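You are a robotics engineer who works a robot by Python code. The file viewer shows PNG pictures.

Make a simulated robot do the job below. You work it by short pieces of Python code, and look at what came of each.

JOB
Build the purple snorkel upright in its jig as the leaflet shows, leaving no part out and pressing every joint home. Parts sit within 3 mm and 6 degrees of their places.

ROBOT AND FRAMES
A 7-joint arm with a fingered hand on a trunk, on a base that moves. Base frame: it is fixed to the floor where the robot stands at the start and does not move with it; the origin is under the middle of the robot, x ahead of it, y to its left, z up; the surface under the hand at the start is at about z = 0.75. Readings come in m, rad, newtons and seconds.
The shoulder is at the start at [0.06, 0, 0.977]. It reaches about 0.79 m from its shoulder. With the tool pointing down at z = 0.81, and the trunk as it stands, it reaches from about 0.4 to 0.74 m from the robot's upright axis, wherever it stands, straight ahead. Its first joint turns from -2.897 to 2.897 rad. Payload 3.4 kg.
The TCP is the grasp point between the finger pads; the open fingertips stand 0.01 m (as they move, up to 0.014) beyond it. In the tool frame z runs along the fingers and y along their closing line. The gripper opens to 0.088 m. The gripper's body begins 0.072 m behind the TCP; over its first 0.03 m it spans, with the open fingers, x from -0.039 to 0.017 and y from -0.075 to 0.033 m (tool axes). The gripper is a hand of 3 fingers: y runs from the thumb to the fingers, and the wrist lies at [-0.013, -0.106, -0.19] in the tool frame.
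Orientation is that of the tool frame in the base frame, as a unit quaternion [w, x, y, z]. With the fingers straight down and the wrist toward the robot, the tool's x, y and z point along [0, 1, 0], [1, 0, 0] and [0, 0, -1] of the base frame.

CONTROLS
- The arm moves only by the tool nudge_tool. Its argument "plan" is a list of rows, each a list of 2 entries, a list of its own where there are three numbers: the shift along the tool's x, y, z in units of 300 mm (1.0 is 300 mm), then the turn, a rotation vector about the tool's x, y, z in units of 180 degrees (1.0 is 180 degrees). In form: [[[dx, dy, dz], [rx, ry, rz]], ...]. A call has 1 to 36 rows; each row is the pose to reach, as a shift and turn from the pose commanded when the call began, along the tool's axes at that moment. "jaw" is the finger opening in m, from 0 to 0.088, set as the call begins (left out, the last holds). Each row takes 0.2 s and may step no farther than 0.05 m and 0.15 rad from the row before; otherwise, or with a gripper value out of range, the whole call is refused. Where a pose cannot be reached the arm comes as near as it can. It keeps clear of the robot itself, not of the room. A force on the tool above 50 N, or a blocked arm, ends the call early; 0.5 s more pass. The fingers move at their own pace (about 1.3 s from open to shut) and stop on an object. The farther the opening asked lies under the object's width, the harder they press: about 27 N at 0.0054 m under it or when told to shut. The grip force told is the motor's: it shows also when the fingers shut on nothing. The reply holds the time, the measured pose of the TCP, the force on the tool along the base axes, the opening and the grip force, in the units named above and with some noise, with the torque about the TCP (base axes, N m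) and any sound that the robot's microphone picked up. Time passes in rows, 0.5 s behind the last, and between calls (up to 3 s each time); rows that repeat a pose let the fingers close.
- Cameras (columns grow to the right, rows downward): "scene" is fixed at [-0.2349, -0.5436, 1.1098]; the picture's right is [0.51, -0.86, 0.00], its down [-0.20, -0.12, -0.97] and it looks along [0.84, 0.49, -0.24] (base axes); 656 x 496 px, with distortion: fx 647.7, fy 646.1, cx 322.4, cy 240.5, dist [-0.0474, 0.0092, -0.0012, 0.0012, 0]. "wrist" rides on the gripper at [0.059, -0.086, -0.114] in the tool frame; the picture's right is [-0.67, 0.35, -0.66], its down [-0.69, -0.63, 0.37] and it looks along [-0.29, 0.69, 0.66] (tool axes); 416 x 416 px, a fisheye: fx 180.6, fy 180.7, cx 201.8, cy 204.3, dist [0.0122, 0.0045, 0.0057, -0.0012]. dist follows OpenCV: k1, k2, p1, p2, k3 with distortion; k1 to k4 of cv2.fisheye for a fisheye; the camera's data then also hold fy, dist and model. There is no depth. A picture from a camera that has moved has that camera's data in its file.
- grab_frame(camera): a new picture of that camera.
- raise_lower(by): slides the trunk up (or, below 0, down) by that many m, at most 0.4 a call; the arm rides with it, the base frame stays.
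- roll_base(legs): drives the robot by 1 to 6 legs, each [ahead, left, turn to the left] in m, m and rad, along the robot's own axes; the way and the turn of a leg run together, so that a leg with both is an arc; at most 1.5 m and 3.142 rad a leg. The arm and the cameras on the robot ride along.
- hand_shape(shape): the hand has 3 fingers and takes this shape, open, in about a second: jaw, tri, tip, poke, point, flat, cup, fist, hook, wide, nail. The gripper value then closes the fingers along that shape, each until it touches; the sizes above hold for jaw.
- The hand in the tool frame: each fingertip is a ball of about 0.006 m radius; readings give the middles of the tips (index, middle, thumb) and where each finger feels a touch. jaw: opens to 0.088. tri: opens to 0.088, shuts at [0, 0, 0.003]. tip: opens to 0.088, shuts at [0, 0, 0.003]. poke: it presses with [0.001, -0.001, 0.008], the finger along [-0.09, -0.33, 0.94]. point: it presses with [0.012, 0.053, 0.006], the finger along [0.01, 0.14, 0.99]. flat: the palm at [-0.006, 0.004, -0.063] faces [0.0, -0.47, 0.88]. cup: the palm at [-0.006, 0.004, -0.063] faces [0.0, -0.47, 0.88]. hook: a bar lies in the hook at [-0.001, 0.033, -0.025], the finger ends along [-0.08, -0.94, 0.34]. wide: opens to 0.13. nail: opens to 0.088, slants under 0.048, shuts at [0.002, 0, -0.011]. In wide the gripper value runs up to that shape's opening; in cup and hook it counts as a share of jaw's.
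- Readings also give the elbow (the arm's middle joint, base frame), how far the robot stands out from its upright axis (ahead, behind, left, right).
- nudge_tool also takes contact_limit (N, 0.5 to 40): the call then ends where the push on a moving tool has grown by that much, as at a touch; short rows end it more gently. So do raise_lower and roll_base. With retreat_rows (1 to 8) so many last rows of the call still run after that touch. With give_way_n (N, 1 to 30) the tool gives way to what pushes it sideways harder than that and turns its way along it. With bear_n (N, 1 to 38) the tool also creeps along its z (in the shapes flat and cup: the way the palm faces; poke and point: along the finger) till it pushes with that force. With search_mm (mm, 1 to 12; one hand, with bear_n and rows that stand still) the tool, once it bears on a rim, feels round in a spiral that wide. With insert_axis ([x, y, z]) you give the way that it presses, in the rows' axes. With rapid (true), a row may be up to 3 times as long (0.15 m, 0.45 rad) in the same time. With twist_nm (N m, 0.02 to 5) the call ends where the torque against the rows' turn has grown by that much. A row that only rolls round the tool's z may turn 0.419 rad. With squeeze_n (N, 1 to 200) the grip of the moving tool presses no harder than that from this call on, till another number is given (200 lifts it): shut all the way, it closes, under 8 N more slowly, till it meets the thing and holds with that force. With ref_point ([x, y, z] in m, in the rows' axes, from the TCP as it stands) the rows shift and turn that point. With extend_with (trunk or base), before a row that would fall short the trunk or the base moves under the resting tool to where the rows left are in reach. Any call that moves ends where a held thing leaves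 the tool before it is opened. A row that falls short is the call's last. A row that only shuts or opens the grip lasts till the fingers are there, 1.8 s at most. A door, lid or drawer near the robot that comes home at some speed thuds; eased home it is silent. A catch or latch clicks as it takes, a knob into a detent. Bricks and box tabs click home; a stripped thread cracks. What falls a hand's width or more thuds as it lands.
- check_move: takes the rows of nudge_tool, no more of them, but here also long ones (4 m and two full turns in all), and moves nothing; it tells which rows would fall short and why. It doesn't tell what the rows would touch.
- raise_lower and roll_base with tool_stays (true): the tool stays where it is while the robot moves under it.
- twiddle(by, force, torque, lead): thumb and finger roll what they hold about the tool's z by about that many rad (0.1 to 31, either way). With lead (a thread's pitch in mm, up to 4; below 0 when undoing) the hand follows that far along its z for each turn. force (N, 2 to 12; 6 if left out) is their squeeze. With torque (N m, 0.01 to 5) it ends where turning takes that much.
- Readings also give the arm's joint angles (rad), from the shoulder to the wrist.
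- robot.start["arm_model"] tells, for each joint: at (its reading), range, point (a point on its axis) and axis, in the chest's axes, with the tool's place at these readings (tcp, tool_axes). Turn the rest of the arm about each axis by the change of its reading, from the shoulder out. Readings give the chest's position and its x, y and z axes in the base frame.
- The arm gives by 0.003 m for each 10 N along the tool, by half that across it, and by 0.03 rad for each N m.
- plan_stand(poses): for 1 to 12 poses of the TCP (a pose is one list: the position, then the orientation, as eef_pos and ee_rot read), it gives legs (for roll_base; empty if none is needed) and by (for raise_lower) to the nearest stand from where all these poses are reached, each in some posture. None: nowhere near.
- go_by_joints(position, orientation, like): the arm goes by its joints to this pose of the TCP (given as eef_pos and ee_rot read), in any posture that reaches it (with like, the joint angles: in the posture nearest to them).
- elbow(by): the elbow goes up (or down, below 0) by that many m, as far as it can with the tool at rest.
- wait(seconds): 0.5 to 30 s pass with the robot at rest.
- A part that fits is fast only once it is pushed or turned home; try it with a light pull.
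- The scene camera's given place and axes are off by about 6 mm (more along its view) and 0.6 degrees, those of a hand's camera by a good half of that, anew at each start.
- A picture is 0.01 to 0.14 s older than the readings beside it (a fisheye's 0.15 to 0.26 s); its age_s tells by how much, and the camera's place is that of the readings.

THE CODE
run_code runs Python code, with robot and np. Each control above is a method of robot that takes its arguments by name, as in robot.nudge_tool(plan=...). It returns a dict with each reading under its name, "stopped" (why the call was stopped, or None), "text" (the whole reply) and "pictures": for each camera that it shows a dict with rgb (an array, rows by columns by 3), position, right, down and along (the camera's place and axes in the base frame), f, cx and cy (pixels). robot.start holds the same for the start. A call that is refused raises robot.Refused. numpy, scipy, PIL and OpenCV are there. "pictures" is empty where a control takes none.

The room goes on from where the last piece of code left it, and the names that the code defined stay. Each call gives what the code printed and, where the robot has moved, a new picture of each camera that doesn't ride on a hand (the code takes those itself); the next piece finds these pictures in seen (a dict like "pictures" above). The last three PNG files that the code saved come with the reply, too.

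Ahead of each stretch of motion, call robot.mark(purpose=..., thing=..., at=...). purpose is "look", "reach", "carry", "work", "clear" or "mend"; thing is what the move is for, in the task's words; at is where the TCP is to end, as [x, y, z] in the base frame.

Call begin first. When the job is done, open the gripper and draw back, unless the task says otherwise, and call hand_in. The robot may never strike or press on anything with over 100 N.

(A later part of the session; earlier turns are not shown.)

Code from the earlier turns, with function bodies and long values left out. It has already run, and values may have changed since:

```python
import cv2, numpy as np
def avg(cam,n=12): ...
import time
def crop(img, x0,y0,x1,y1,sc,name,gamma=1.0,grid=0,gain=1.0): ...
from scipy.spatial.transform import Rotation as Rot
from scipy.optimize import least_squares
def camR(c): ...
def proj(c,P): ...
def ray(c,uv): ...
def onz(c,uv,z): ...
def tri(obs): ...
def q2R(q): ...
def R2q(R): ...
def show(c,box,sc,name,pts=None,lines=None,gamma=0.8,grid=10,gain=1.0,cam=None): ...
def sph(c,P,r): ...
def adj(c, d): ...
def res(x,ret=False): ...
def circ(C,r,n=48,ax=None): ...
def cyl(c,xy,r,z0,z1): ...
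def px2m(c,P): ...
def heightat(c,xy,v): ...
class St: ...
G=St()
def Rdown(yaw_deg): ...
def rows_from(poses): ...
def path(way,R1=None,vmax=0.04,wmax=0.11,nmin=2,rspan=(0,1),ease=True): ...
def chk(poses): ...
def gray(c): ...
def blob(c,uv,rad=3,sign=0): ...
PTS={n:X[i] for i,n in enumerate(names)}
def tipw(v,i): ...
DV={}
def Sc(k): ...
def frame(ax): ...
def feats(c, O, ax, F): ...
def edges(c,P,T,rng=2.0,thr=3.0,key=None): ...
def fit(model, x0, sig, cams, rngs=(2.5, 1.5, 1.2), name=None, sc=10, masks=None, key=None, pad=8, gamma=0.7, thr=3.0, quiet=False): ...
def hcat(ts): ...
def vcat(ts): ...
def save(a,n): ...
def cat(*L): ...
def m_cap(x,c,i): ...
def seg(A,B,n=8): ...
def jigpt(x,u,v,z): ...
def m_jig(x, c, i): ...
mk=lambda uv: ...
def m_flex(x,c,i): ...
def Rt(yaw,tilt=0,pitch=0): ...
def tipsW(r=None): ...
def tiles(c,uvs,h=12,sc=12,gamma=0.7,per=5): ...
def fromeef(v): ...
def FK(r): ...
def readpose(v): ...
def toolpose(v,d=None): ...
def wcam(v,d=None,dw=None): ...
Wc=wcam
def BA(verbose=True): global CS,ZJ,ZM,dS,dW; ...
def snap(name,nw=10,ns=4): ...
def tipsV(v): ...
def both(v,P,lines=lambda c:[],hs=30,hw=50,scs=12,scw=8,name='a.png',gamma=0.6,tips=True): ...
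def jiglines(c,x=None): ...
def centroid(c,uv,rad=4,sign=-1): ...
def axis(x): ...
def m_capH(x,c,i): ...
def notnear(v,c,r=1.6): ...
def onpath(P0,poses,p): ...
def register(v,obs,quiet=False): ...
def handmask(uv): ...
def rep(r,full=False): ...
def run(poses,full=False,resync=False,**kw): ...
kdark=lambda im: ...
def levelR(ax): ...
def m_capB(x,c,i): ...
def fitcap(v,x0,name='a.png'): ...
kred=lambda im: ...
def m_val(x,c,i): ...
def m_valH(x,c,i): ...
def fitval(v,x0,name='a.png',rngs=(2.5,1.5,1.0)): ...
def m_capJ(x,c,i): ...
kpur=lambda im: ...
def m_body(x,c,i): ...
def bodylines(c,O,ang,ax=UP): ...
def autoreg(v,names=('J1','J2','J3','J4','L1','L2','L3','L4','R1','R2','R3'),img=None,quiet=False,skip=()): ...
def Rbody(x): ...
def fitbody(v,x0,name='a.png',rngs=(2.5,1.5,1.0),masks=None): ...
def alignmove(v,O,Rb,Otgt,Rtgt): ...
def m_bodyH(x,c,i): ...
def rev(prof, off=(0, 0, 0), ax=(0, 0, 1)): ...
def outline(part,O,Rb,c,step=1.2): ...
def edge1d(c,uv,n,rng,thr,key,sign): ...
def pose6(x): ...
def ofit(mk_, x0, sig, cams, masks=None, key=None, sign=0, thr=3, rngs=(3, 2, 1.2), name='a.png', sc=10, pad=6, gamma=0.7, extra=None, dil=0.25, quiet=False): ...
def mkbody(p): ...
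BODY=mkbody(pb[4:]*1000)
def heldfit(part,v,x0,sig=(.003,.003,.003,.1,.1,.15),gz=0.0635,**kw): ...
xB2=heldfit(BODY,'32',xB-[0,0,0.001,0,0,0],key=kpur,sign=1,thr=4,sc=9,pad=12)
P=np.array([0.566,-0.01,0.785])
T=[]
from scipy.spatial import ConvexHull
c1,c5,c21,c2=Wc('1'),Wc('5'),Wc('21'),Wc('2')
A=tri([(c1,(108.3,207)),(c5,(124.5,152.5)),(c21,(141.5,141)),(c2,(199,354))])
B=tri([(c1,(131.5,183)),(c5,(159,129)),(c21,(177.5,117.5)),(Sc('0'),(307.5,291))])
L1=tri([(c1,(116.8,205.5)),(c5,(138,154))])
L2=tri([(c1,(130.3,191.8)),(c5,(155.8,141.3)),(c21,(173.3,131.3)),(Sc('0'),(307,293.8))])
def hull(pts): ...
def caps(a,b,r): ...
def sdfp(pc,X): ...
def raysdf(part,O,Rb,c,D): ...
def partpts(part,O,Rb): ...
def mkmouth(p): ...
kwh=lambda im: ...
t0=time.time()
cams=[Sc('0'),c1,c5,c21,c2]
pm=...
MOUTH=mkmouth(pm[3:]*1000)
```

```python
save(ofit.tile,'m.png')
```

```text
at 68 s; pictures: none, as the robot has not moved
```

View /workdir/runs/start0/m.png

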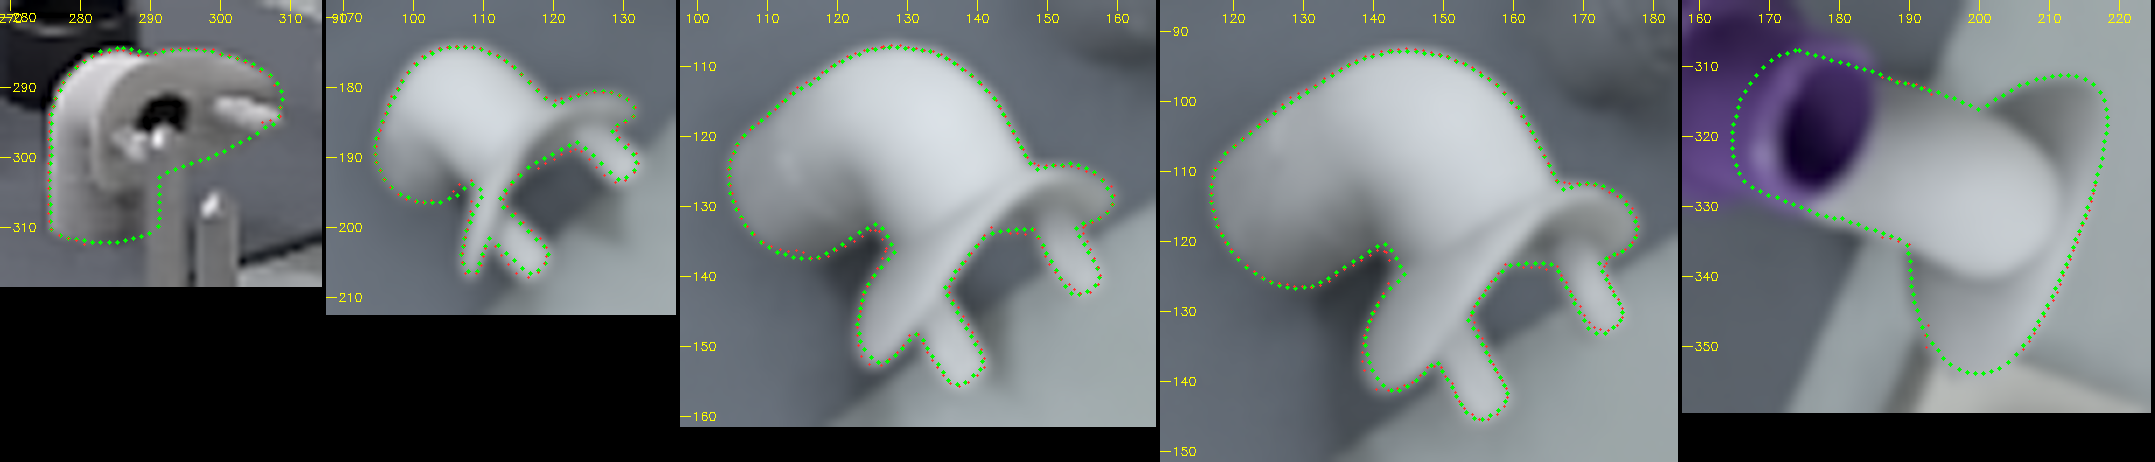

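```python
am=pm[2]; um=np.array([np.cos(am),np.sin(am),0])
Bm=np.array([pm[0],pm[1],ZM+0.028])+0.0028*um; Rm=Rt(np.degrees(am)+90,0); Tm=Bm-Rm@[0,-0.0005,0.003]
robot.mark(purpose='clear',thing='purple body',at=(G.p+[0,0.004,0.03]).tolist())
p0_=G.p.copy()
r=run([(p0_+d,G.R) for d in np.array([[0,0.001,0.001],[0,0.002,0.003],[0,0.003,0.01],[0.001,0.005,0.022],[0.004,0.008,0.03]])],jaw=0.036)
robot.mark(purpose='reach',thing='white mouthpiece',at=Tm.tolist())
r=run(path([[0.54,-0.03,0.855],Tm+[0,0,0.028]],Rm,vmax=0.03))
cs,cw=snap('33'); autoreg('33')
xM=heldfit(MOUTH,'33',[pm[0],pm[1],ZM,0,0,am],sig=(.003,.003,.0005,.003,.003,.1),key=kwh,sign=1,thr=4,sc=10,pad=12,gz=0.028,rngs=(2.5,1.2))
xB3=ofit(lambda x:(BODY,*pose6(x)),xB2,(.002,.002,.002,.05,.05,.05),[Sc('33'),Wc('33')],key=kpur,sign=1,thr=4,sc=8,name='b.png',rngs=(2,1.2)); print(np.degrees(xB3[3:]))
```

```text
t 69.7 | pos [0.4838, -0.0779, 0.8617] err mm [-0.1  3.7 -1. ] rot err deg [-0.34 -0.42  0.02]
   ft_force: [0.6, -0.5, -0.4] | moment: [0.0, -0.02, -0.01] | gripper_width: 0.0359 | grasp_force: 0.0 | fingertips: [[0.005, 0.0229, 0.0041], [-0.009, 0.0246, 0.0029], [-0.0003, -0.0253, 0.0024]] | joint angles: [0.236, 0.01, 0.035, 2.042, 0.028, 0.45, -0.283]
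t 71.6 | pos [0.5642, -0.0014, 0.812] err mm [-0.7  3.1 -1.4] rot err deg [ 0.02 -0.41 -0.03]
   ft_force: [0.4, -0.6, 0.1] | moment: [0.02, 0.01, 0.03] | gripper_width: 0.0359 | grasp_force: 0.0 | fingertips: [[0.005, 0.0229, 0.0041], [-0.009, 0.0246, 0.0029], [-0.0003, -0.0253, 0.0024]] | joint angles: [-0.087, 0.339, -0.054, 1.808, -0.449, 0.407, 0.679]
reg 33 d mm [-0.4  0.8  1.1] deg [-0.12  0.16  0.02] {'J1': (-0.1, 0.1), 'J2': (0.0, 0.2), 'J4': (0.2, -0.4), 'L3': (-0.1, 0.0)}
x [ 0.5654 -0.0016  0.7543 -0.0008  0.0013 -1.8486] sd [0.12 0.15 0.19 2.84 3.18 8.19] dil px [0.1  0.05] n [51, 86]
tool [0.5636 0.     0.8129] tilt, yaw [  -0.     0.1 -105.9] grip pt in tool [-0.001   0.002   0.0306]
x [ 0.4753 -0.0956  0.7692 -0.0004 -0.0029 -1.8388] sd [0.19 0.25 0.2  4.67 5.05 3.92] dil px [0.28 0.38] n [123, 107]
[  -0.0216   -0.1649 -105.3556]
at 72 s; pictures: scene, a.png, b.png
```

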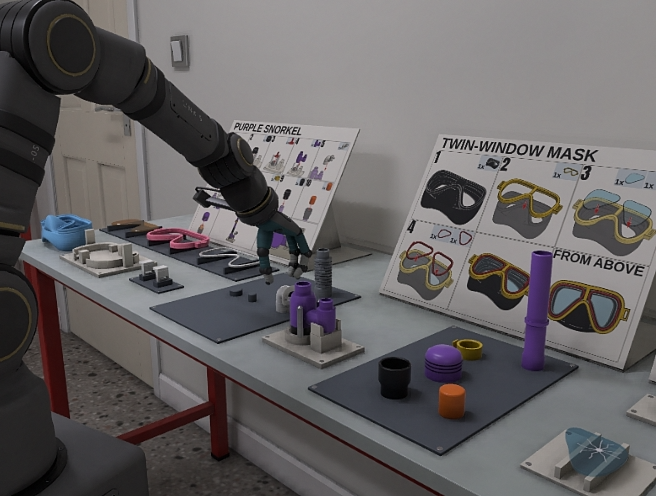

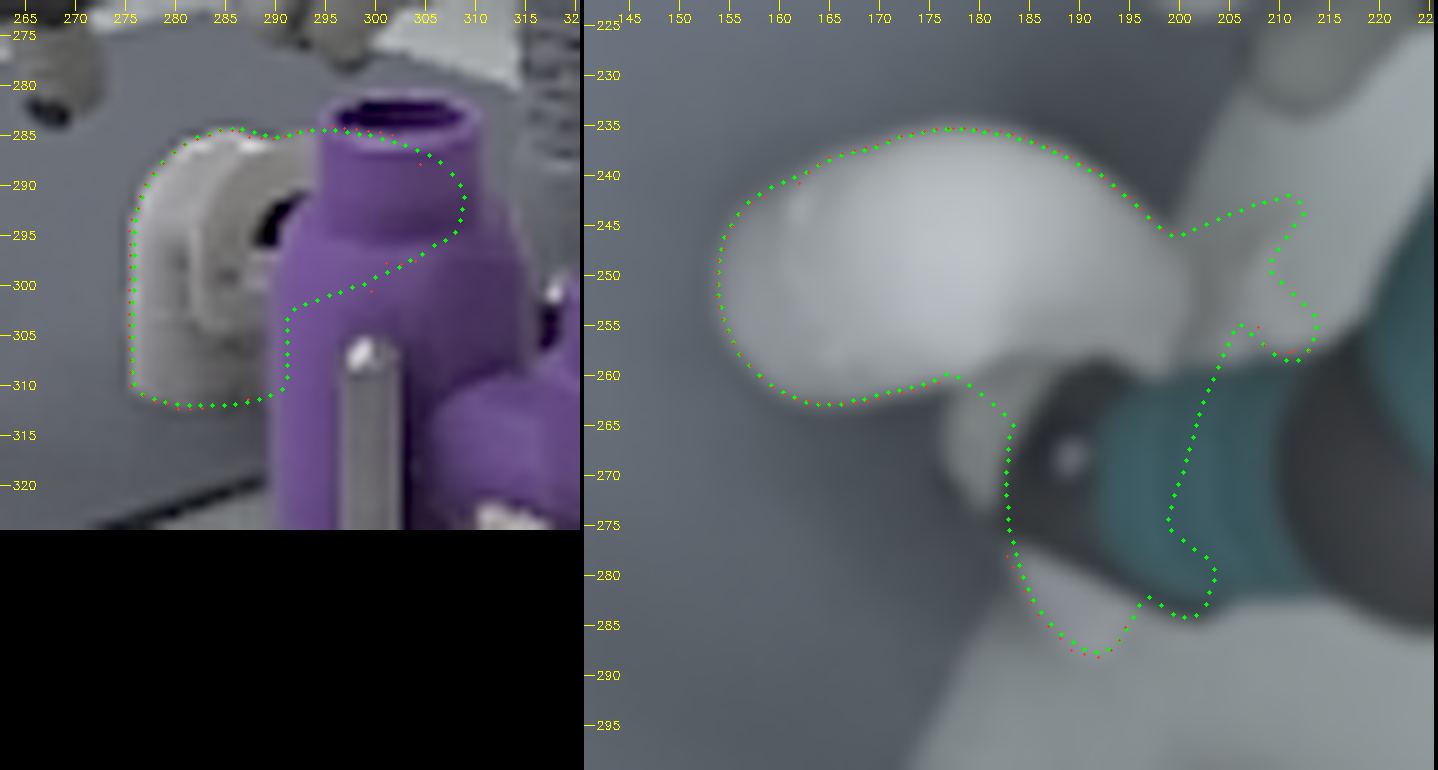

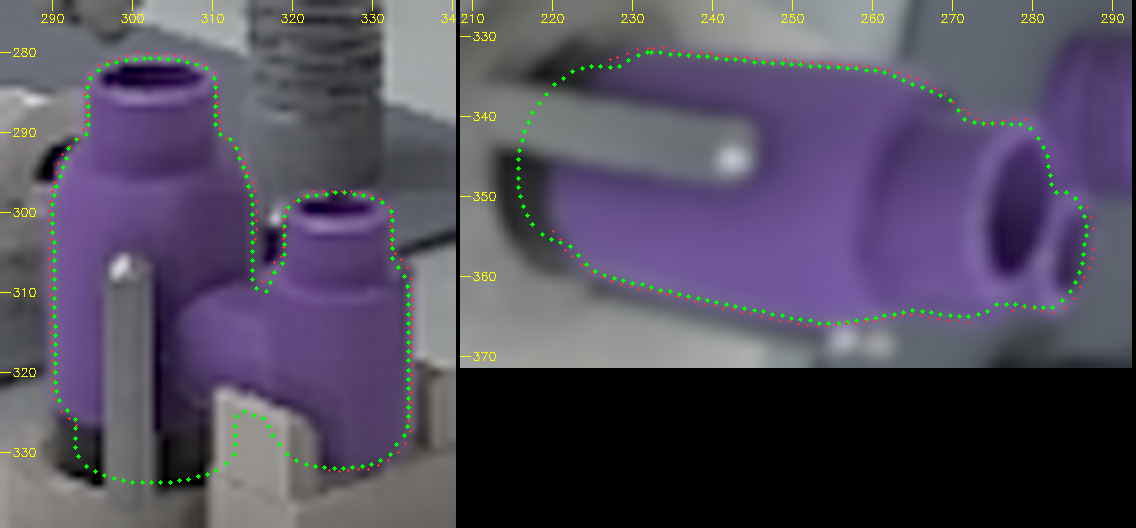

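```python
p,R=toolpose('33'); d=Tm-p; print(d)
robot.mark(purpose='reach',thing='white mouthpiece',at=Tm.tolist())
r=run(path([G.p+d*[1,1,0.3],G.p+d],vmax=0.009),jaw=0.030)
cs,cw=snap('34'); autoreg('34')
p,R=toolpose('34'); print(p,R.T@(Bm-p))
both('34',Bm,lambda c:[circ(np.array([pm[0],pm[1],ZM]),0.0124)],hs=30,hw=45,scs=13,scw=9,gamma=0.9)
```

```text
[ 0.0012 -0.0045 -0.0274]
t 72.9 | pos [0.5666, -0.0078, 0.7852] err mm [ 0.5  1.1 -0.8] rot err deg [ 0.02 -0.41  0.04]
   ft_force: [0.2, -0.5, 0.1] | moment: [0.01, 0.01, 0.02] | gripper_width: 0.0295 | grasp_force: 0.0 | fingertips: [[0.0056, 0.0209, 0.0037], [-0.0094, 0.0212, 0.0034], [0.0001, -0.0214, 0.0018]] | joint angles: [-0.103, 0.398, -0.091, 1.822, -0.478, 0.33, 0.716]
reg 34 d mm [1.2 0.4 1. ] deg [-0.04  0.03 -0.09] {'J1': (-0.0, 0.1), 'J2': (0.0, 0.1), 'J4': (-0.0, -0.4), 'L3': (0.0, 0.0)}
[ 0.5672 -0.0057  0.7858] [ 0.0006 -0.0031  0.0034]
at 73 s; pictures: scene, a.png
```

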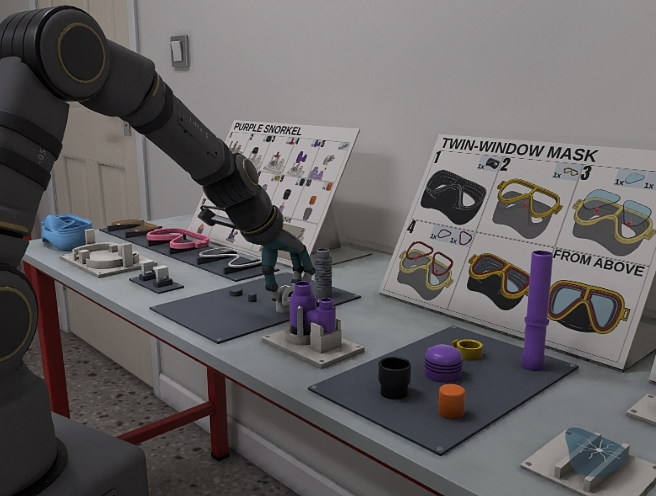

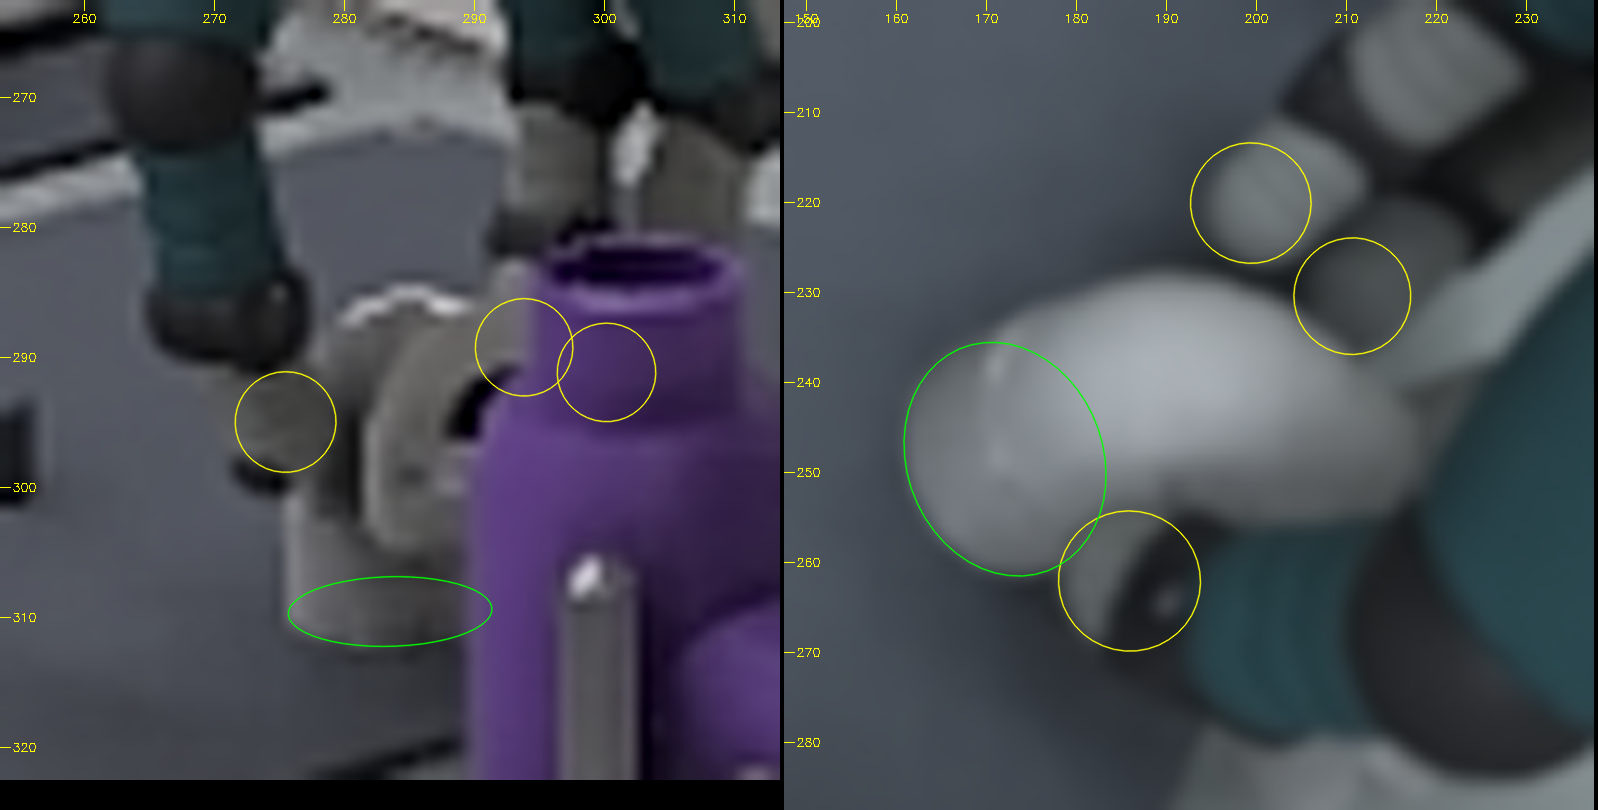

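```python
pn=G.p+G.R@[0.0003,-0.0018,0]
robot.mark(purpose='reach',thing='white mouthpiece',at=pn.tolist())
r=run([(pn,G.R)]*4,jaw=0.0,squeeze_n=12)
cs,cw=snap('35'); autoreg('35')
def nothand(v,c):
    f=notnear(v,c,1.25)
    poly=np.array([(182,250),(215,245),(222,215),(300,200),(300,300),(182,282)],np.float32)
    return lambda uv: f(uv)&np.array([cv2.pointPolygonTest(poly,(float(a),float(b)),False)<0 for a,b in uv])
xM=heldfit(MOUTH,'35',[pm[0],pm[1],ZM,0,0,am],sig=(.003,.003,.001,.05,.05,.1),key=kwh,sign=1,thr=4,sc=10,pad=12,gz=0.028,rngs=(2.5,1.2),masks=[lambda uv:uv[:,0]<289,nothand('35',Wc('35'))])
```

```text
t 74.1 | pos [0.5668, -0.0056, 0.7846] err mm [ 2.3  2.6 -1.4] rot err deg [ 0.02 -0.41 -0.03]
   ft_force: [0.5, 0.0, 0.1] | mean force: [-0.14, -0.21, 0.35] | moment: [-0.01, -0.02, -0.01] | gripper_width: 0.0193 | grasp_force: 8.9 | fingertips: [[0.0053, 0.0137, 0.0035], [-0.0102, 0.0158, 0.0032], [0.0013, -0.015, 0.0024]] | touch: [[0.0029, 0.0104, 0.0038], [-0.0092, 0.0125, 0.0026], [0.0, -0.0106, 0.0017]] | joint angles: [-0.108, 0.391, -0.093, 1.829, -0.482, 0.328, 0.721]
reg 35 d mm [-0.3  0.5  0.3] deg [-0.03  0.02 -0.14] {'J1': (-0.1, 0.1), 'J2': (-0.1, 0.1), 'J4': (0.2, -0.3), 'L3': (-0.0, 0.1)}
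x [ 0.5648 -0.0015  0.7551  0.0579 -0.02   -1.9952] sd [ 0.22  0.25  0.24 18.65 17.56 35.23] dil px [-0.05 -0.16] n [33, 50]
tool [ 0.5655 -0.0046  0.7849] tilt, yaw [   3.3   -1.1 -114.3] grip pt in tool [0.0027 0.0002 0.0018]
at 74 s; pictures: scene, a.png
```

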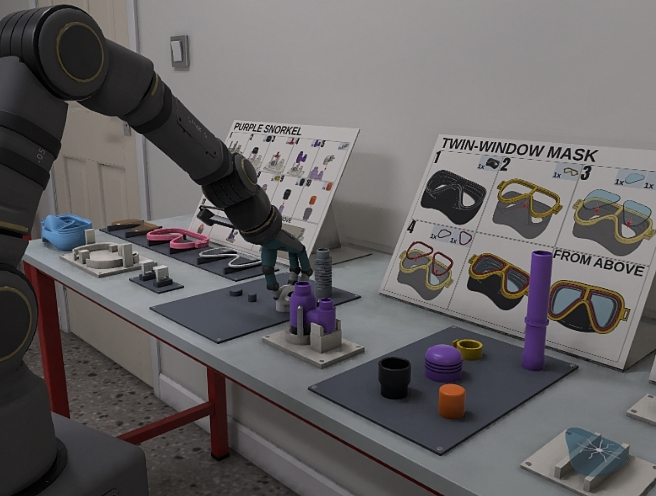

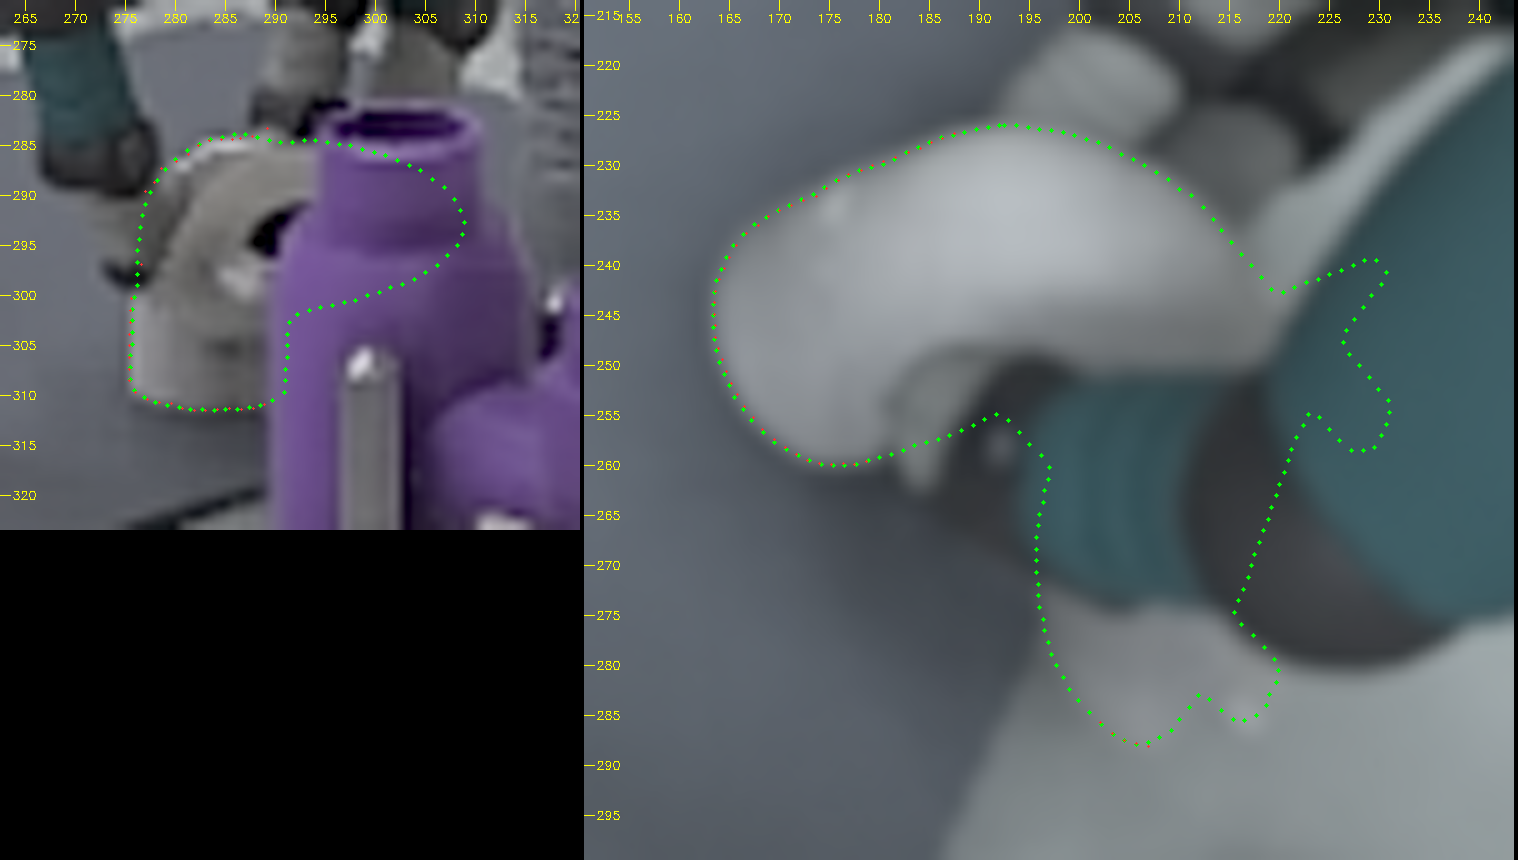

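```python
BA_=np.radians(-105.7)
BR=np.array([0.4753,-0.0956])+0.0458*np.array([np.cos(BA_),np.sin(BA_)])
Rtg=Rot.from_rotvec([0,0,np.radians(-105.9)]).as_matrix()
xm=xM.copy(); xm[3:5]*=0.6
pn,Rn=alignmove('35',*pose6(xm),np.array([BR[0],BR[1],0.8325]),Rtg); print(pn)
robot.mark(purpose='carry',thing='white mouthpiece',at=(pn+[0,0,-0.018]).tolist())
r=run(path([G.p+[0,0,0.012],G.p+[0,0,0.03],G.p+[-0.012,-0.03,0.08],pn+[0.025,0.02,0.024],pn+[0,0,0.012],pn],Rn,vmax=0.028,rspan=(0.2,0.85)))
cs,cw=snap('36'); autoreg('36')
xM=heldfit(MOUTH,'36',[BR[0],BR[1],0.8325,0,0,BA_],sig=(.004,.004,.003,.1,.1,.15),key=None,sign=0,thr=3,sc=11,pad=16,gz=0.028,rngs=(4,2.5,1.2),masks=[notnear('36',Sc('36'),1.2),nothand('36',Wc('36'))])
```

```text
[ 0.4619 -0.146   0.8635]
t 78.3 | pos [0.4615, -0.1428, 0.861] err mm [-0.4  3.2 -2.5] rot err deg [-0.09 -0.34 -0.39]
   ft_force: [-0.1, -0.4, -0.2] | moment: [-0.01, 0.02, 0.01] | gripper_width: 0.0165 | grasp_force: 11.9 | fingertips: [[0.0051, 0.0121, 0.0034], [-0.009, 0.0142, 0.0038], [0.0005, -0.0147, 0.0033]] | touch: [[0.0028, 0.0107, 0.0039], [-0.0091, 0.0116, 0.0028], [-0.0017, -0.0111, 0.0023]] | joint angles: [0.431, -0.012, -0.023, 2.089, 0.475, 0.447, -0.684]
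reg 36 d mm [-0.5  0.5  0.8] deg [0.04 0.02 0.07] {'J1': (-0.2, 0.1), 'J2': (-0.2, 0.1), 'J4': (-0.0, -0.2), 'L1': (0.1, -0.1), 'R1': (0.4, 0.1), 'R2': (-0.0, -0.1)}
x [ 0.4602 -0.1417  0.831   0.0245 -0.0061 -1.8522] sd [ 0.2   0.15  0.17 10.31  7.38 15.21] dil px [ 0.09 -0.35] n [91, 46]
tool [ 0.4605 -0.1418  0.8622] tilt, yaw [   1.4   -0.4 -106.1] grip pt in tool [-0.      0.0003  0.0032]
at 78 s; pictures: scene, a.png
```

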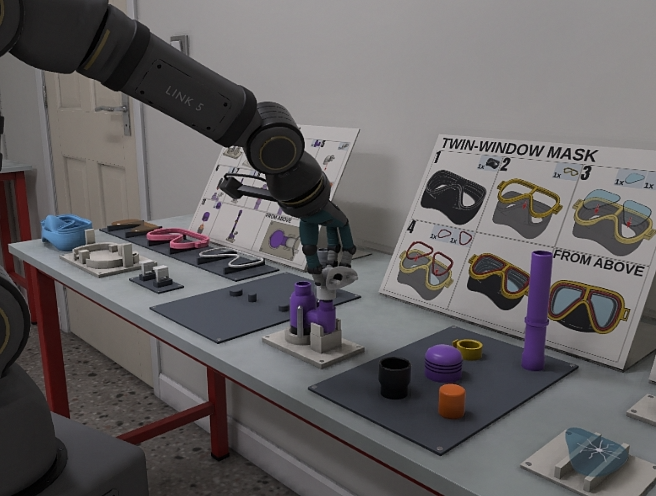

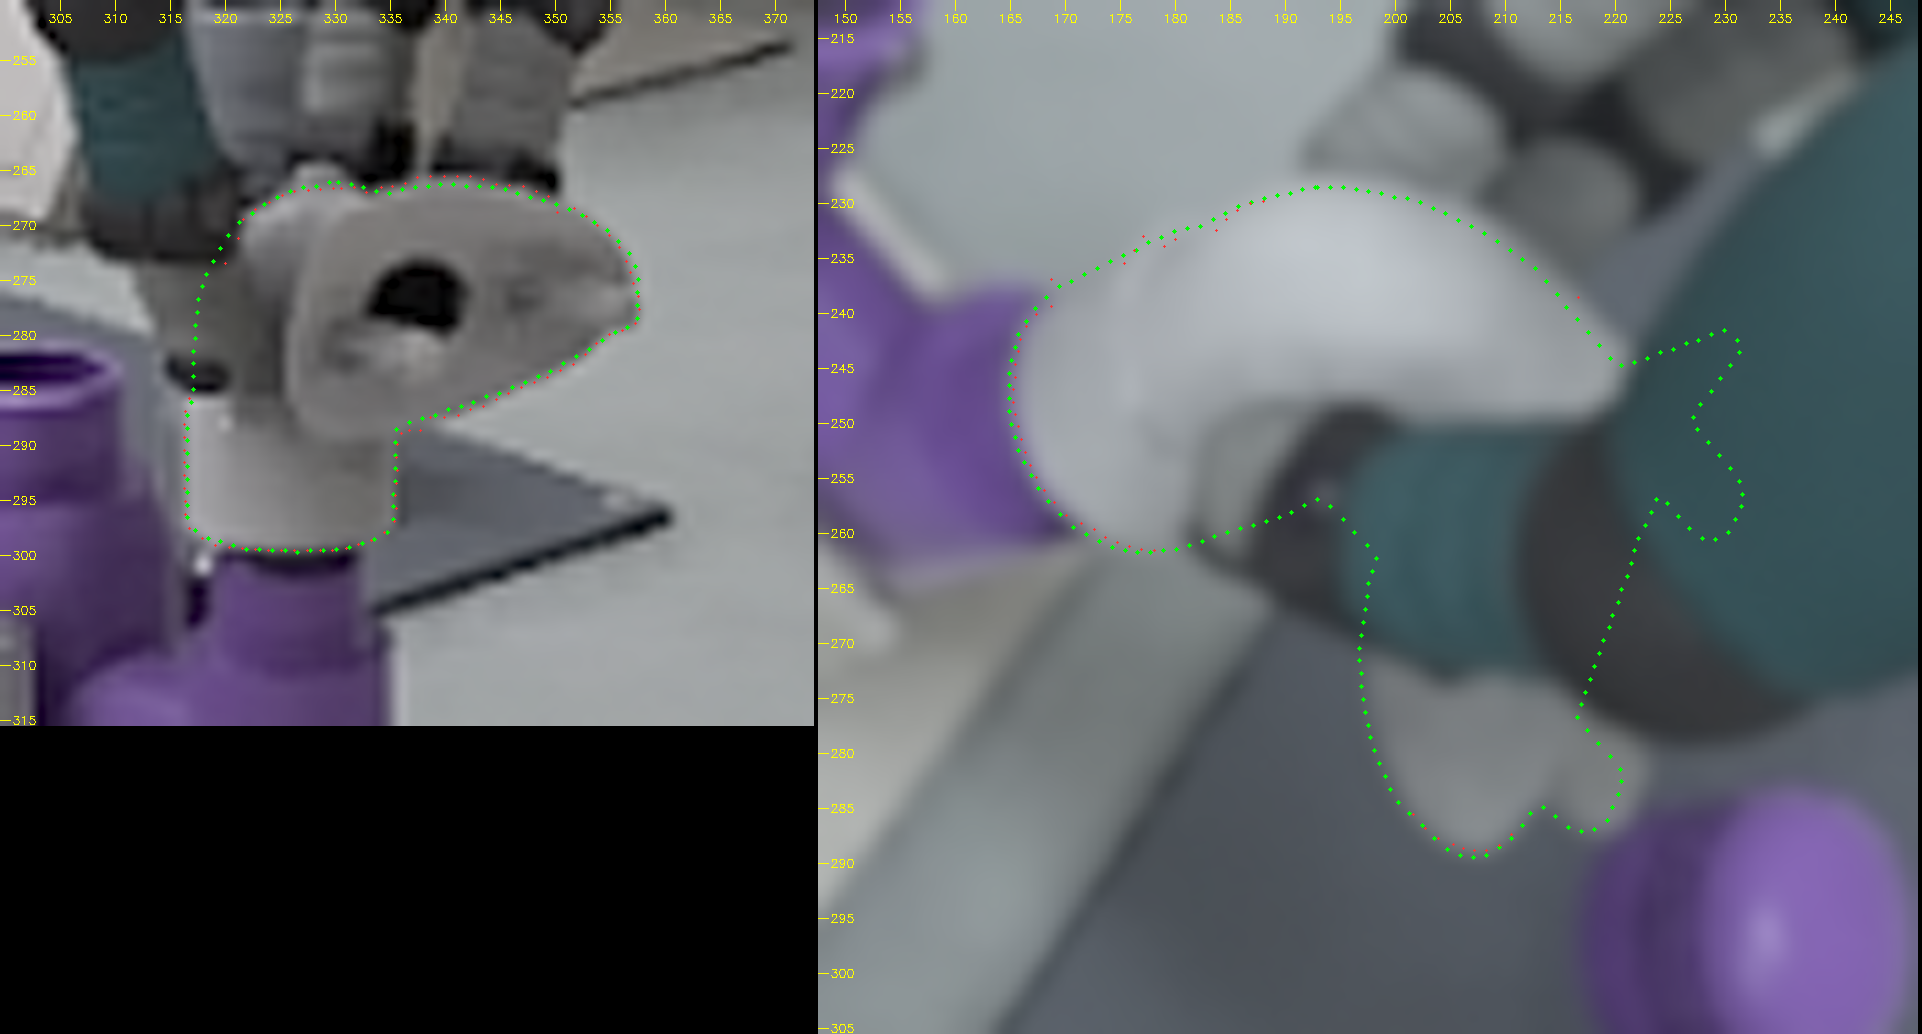

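```python
def fitB(v,name=None):
    x=ofit(lambda x:(BODY,*pose6(x)),xB3,(.002,.002,.001,.01,.01,.03),[Sc('33'),Wc(v)],key=kpur,sign=1,thr=4,sc=8,name=name,rngs=(1.5,1.0))
    O,Rb=pose6(x); print('main top',O+Rb@[0,0,0.0694],'branch top',O+Rb@[0.0458,0,0.0569],np.degrees(x[3:])); return O+Rb@[0,0,0.0694],O+Rb@[0.0458,0,0.0569]
mt,brt=fitB('36')
pn,Rn=alignmove('36',*pose6(xM),np.array([brt[0],brt[1],0.829]),Rtg); print(pn-G.p)
robot.mark(purpose='carry',thing='white mouthpiece',at=(pn+[0,0,-0.014]).tolist())
r=run(path([pn],Rn,vmax=0.003))
cs,cw=snap('37'); autoreg('37')
def fitM(v,x0,**kw): return heldfit(MOUTH,v,x0,sig=(.004,.004,.003,.1,.1,.15),key=None,sign=0,thr=3,sc=11,pad=16,gz=0.028,rngs=(2.5,1.5,1.0),masks=[notnear(v,Sc(v),1.2),nothand(v,Wc(v))],**kw)
xM=fitM('37',[brt[0],brt[1],0.829,0,0,BA_]); mt,brt=fitB('37')
```

```text
x [ 0.4754 -0.0953  0.7697  0.0033 -0.0102 -1.8446] sd [0.23 0.16 0.2  5.49 3.59 4.75] dil px [0.26 0.24] n [121, 131]
main top [ 0.4756 -0.096   0.8391] branch top [ 0.4632 -0.14    0.8261] [   0.19     -0.5818 -105.6901]
[ 0.0022  0.002  -0.002 ]
t 79.2 | pos [0.4638, -0.1409, 0.8609] err mm [-0.3  3.2 -0.6] rot err deg [-0.24 -0.28 -0.05]
   ft_force: [0.0, -0.6, 0.6] | moment: [-0.04, 0.0, 0.03] | gripper_width: 0.0165 | grasp_force: 11.6 | fingertips: [[0.0051, 0.0121, 0.0034], [-0.009, 0.0142, 0.0038], [0.0005, -0.0147, 0.0033]] | touch: [[0.003, 0.0092, 0.0037], [-0.0093, 0.0119, 0.0033], [-0.001, -0.011, 0.0033]] | joint angles: [0.426, -0.016, -0.021, 2.107, 0.524, 0.414, -0.738]
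reg 37 d mm [ 1.9  0.8 -0.4] deg [-0.    1.25 -0.06] {'J1': (-0.2, -0.2), 'J2': (-0.0, 0.1), 'L1': (0.1, -0.2), 'L4': (-0.2, 0.7), 'R1': (0.2, -0.1)}
x [ 0.4643 -0.1399  0.83    0.0163  0.0093 -1.8321] sd [ 0.21  0.17  0.17 11.16  7.39 15.23] dil px [ 0.09 -0.56] n [90, 35]
tool [ 0.4652 -0.1403  0.8606] tilt, yaw [   0.9    0.5 -105. ] grip pt in tool [ 0.0006 -0.0006  0.0026]
x [ 0.4757 -0.0955  0.769  -0.0025 -0.0005 -1.8413] sd [0.22 0.16 0.21 5.36 3.73 4.71] dil px [0.31 0.17] n [123, 114]
main top [ 0.4755 -0.0955  0.8384] branch top [ 0.4633 -0.1397  0.8259] [  -0.141    -0.0299 -105.4979]
at 79 s; pictures: scene, a.png
```

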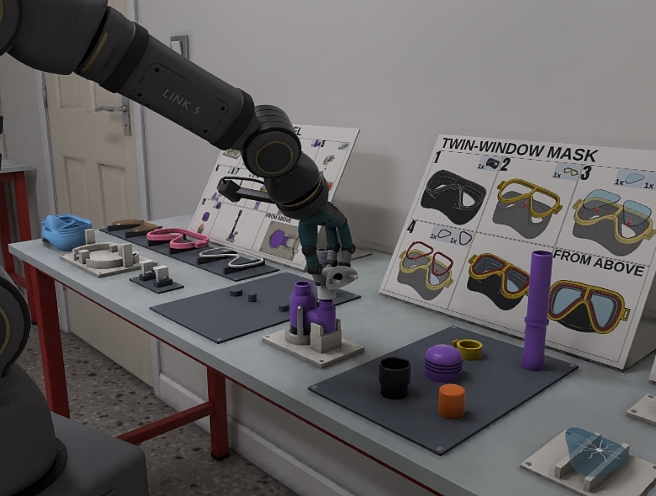

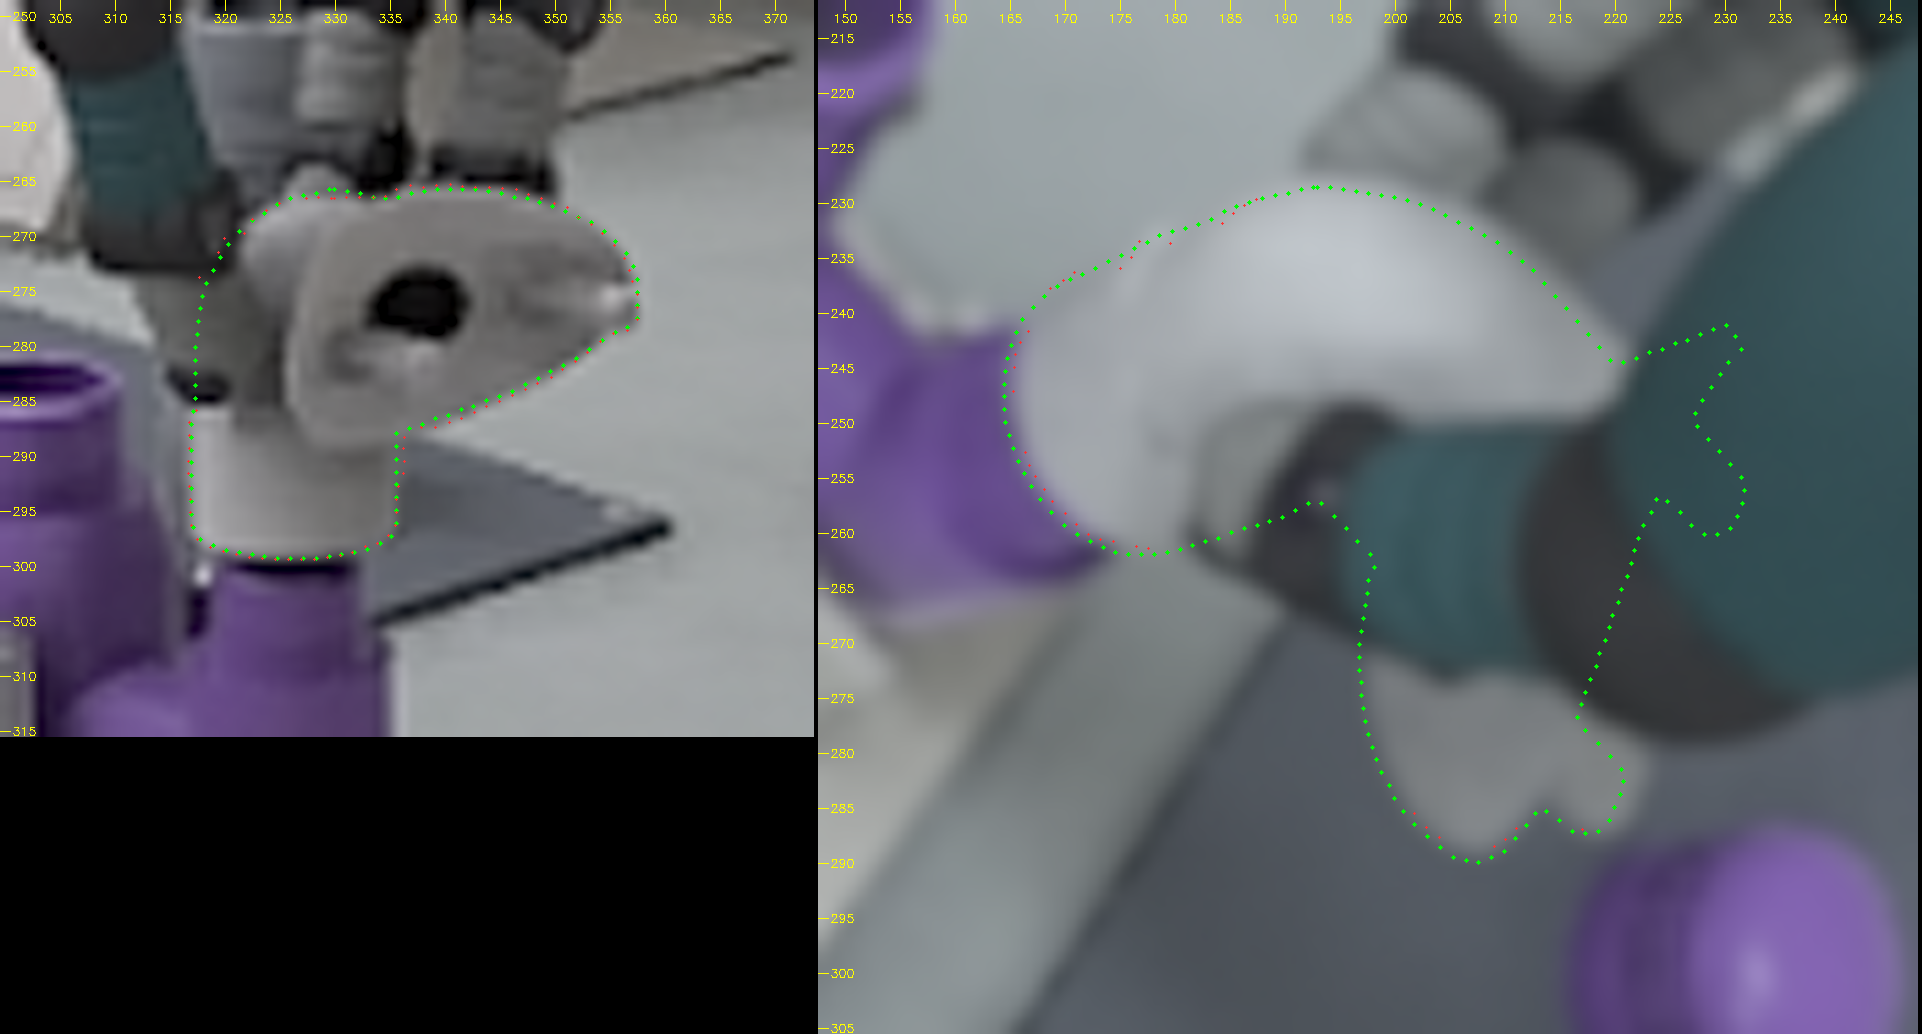

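```python
def register(v,obs,quiet=False):
    ns=list(obs); X=np.array([PTS[n] for n in ns]); U=np.array([obs[n] for n in ns])
    def f(d):
        e=(proj(wcam(v,d),X)-U).ravel()/0.3; return np.r_[d/[.0012,.0012,.0012,.0025,.0025,.0025],np.sign(e)*np.sqrt(2*(np.sqrt(1+e*e)-1))]
    s=least_squares(f,np.zeros(6),x_scale=1e-3); DV[v]=s.x
    if not quiet: print('reg',v,'d mm',(s.x[:3]*1000).round(1),'deg',np.degrees(s.x[3:]).round(2),{n:tuple(e.round(1)) for n,e in zip(ns,proj(wcam(v),X)-U)})
pn=G.p+[-0.0008,0.0002,-0.002]
robot.mark(purpose='carry',thing='white mouthpiece',at=(pn+[0,0,-0.014]).tolist())
ps=[(pn+[0,0,-dz],G.R) for dz in np.linspace(0,0.016,8)]
r=run(ps,contact_limit=4)
cs,cw=snap('38'); autoreg('38',skip=('L4',))
xM=fitM('38',[brt[0],brt[1],0.830+r['eef_pos'][2]-0.8609,0,0,BA_])
```

```text
t 80.9 | pos [0.4629, -0.1403, 0.8533] err mm [-0.4  3.6  0. ] rot err deg [-0.08 -0.29 -0.05]
   ft_force: [-0.3, 0.4, 0.0] | moment: [0.0, 0.01, -0.02] | gripper_width: 0.0172 | grasp_force: 11.9 | fingertips: [[0.0051, 0.0121, 0.0034], [-0.009, 0.0142, 0.0038], [0.0008, -0.0151, 0.0016]] | touch: [[0.0032, 0.0103, 0.0036], [-0.0076, 0.0117, 0.0039], [-0.0006, -0.0118, 0.0036]] | joint angles: [0.426, -0.003, -0.024, 2.119, 0.555, 0.394, -0.771] | stopped in row 6: the force on the tool changed by as much as was asked; the commanded pose now lies on the row's line, as far along as the tool got
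reg 38 d mm [0.3 0.2 0.8] deg [-0.04  0.02  0.07] {'J1': (-0.2, 0.1), 'J2': (-0.1, 0.0), 'J4': (-0.3, -0.4), 'L1': (0.5, -0.0), 'R1': (0.6, 0.1)}
x [ 0.4632 -0.14    0.8226  0.0095 -0.0025 -1.8596] sd [ 0.19  0.15  0.18  9.79  6.99 14.56] dil px [ 0.15 -0.18] n [91, 45]
tool [ 0.4626 -0.1401  0.854 ] tilt, yaw [   0.5   -0.1 -106.5] grip pt in tool [0.0002 0.0006 0.0034]
at 81 s; pictures: scene, a.png
```

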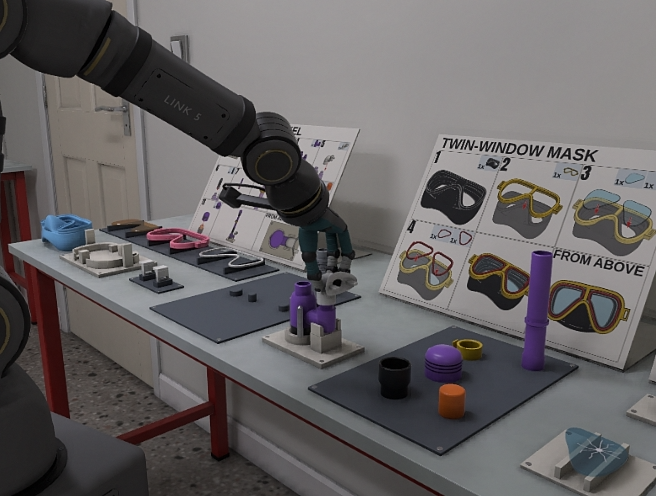

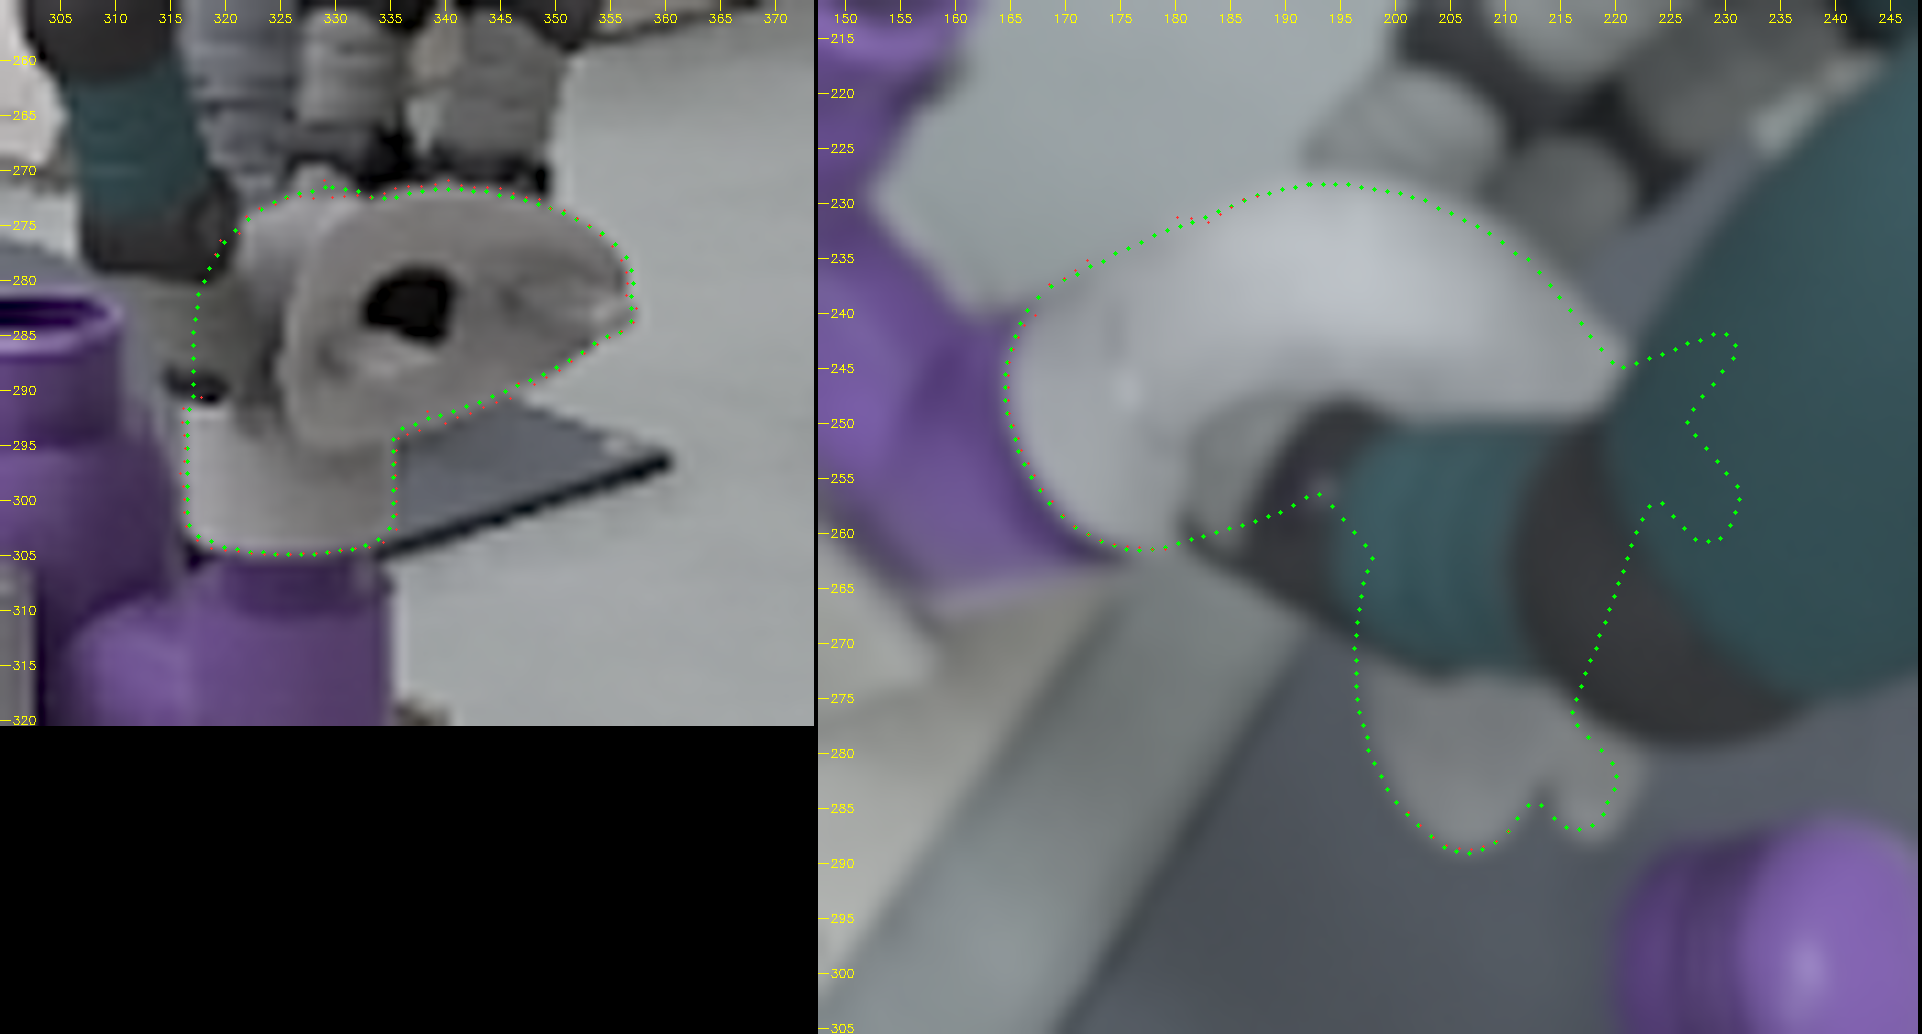

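```python
p0_=G.p.copy()
robot.mark(purpose='work',thing='white mouthpiece',at=(p0_+[0,0,-0.009]).tolist())
ps=[(p0_+[0,0,-dz],G.R) for dz in np.linspace(0.0015,0.018,12)]
r=run(ps,contact_limit=19,squeeze_n=20)
cs,cw=snap('39'); autoreg('39',skip=('L4',))
xM=fitM('39',[brt[0],brt[1],0.8150,0,0,BA_])
```

```text
t 83.9 | pos [0.4634, -0.1411, 0.8459] err mm [0.1 2.8 0. ] rot err deg [-0.16 -0.37 -0.21]
   ft_force: [-0.7, 0.5, -0.6] | moment: [0.03, 0.01, 0.02] | gripper_width: 0.0142 | grasp_force: 20.0 | fingertips: [[0.0068, 0.01, 0.0032], [-0.0097, 0.0149, 0.0043], [0.0008, -0.0151, 0.0016]] | touch: [[0.0045, 0.0084, 0.0025], [-0.0101, 0.011, 0.0023], [-0.0003, -0.011, 0.0023]] | joint angles: [0.422, 0.009, -0.026, 2.133, 0.593, 0.37, -0.812] | heard: snap | stopped in row 12: the force on the tool changed by as much as was asked; the commanded pose now lies on the row's line, as far along as the tool got
reg 39 d mm [-0.5  0.5  1.1] deg [0.   0.05 0.03] {'J1': (-0.3, 0.1), 'J2': (-0.1, 0.0), 'L1': (0.1, -0.2), 'R1': (0.5, 0.0)}
x [ 0.4634 -0.1401  0.8152  0.026  -0.0151 -1.9045] sd [ 0.18  0.15  0.17 10.23  6.81 15.23] dil px [ 0.12 -0.05] n [87, 52]
tool [ 0.4631 -0.14    0.8458] tilt, yaw [   1.5   -0.9 -109.1] grip pt in tool [-0.0003  0.0009  0.0027]
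at 84 s; pictures: scene, a.png
```

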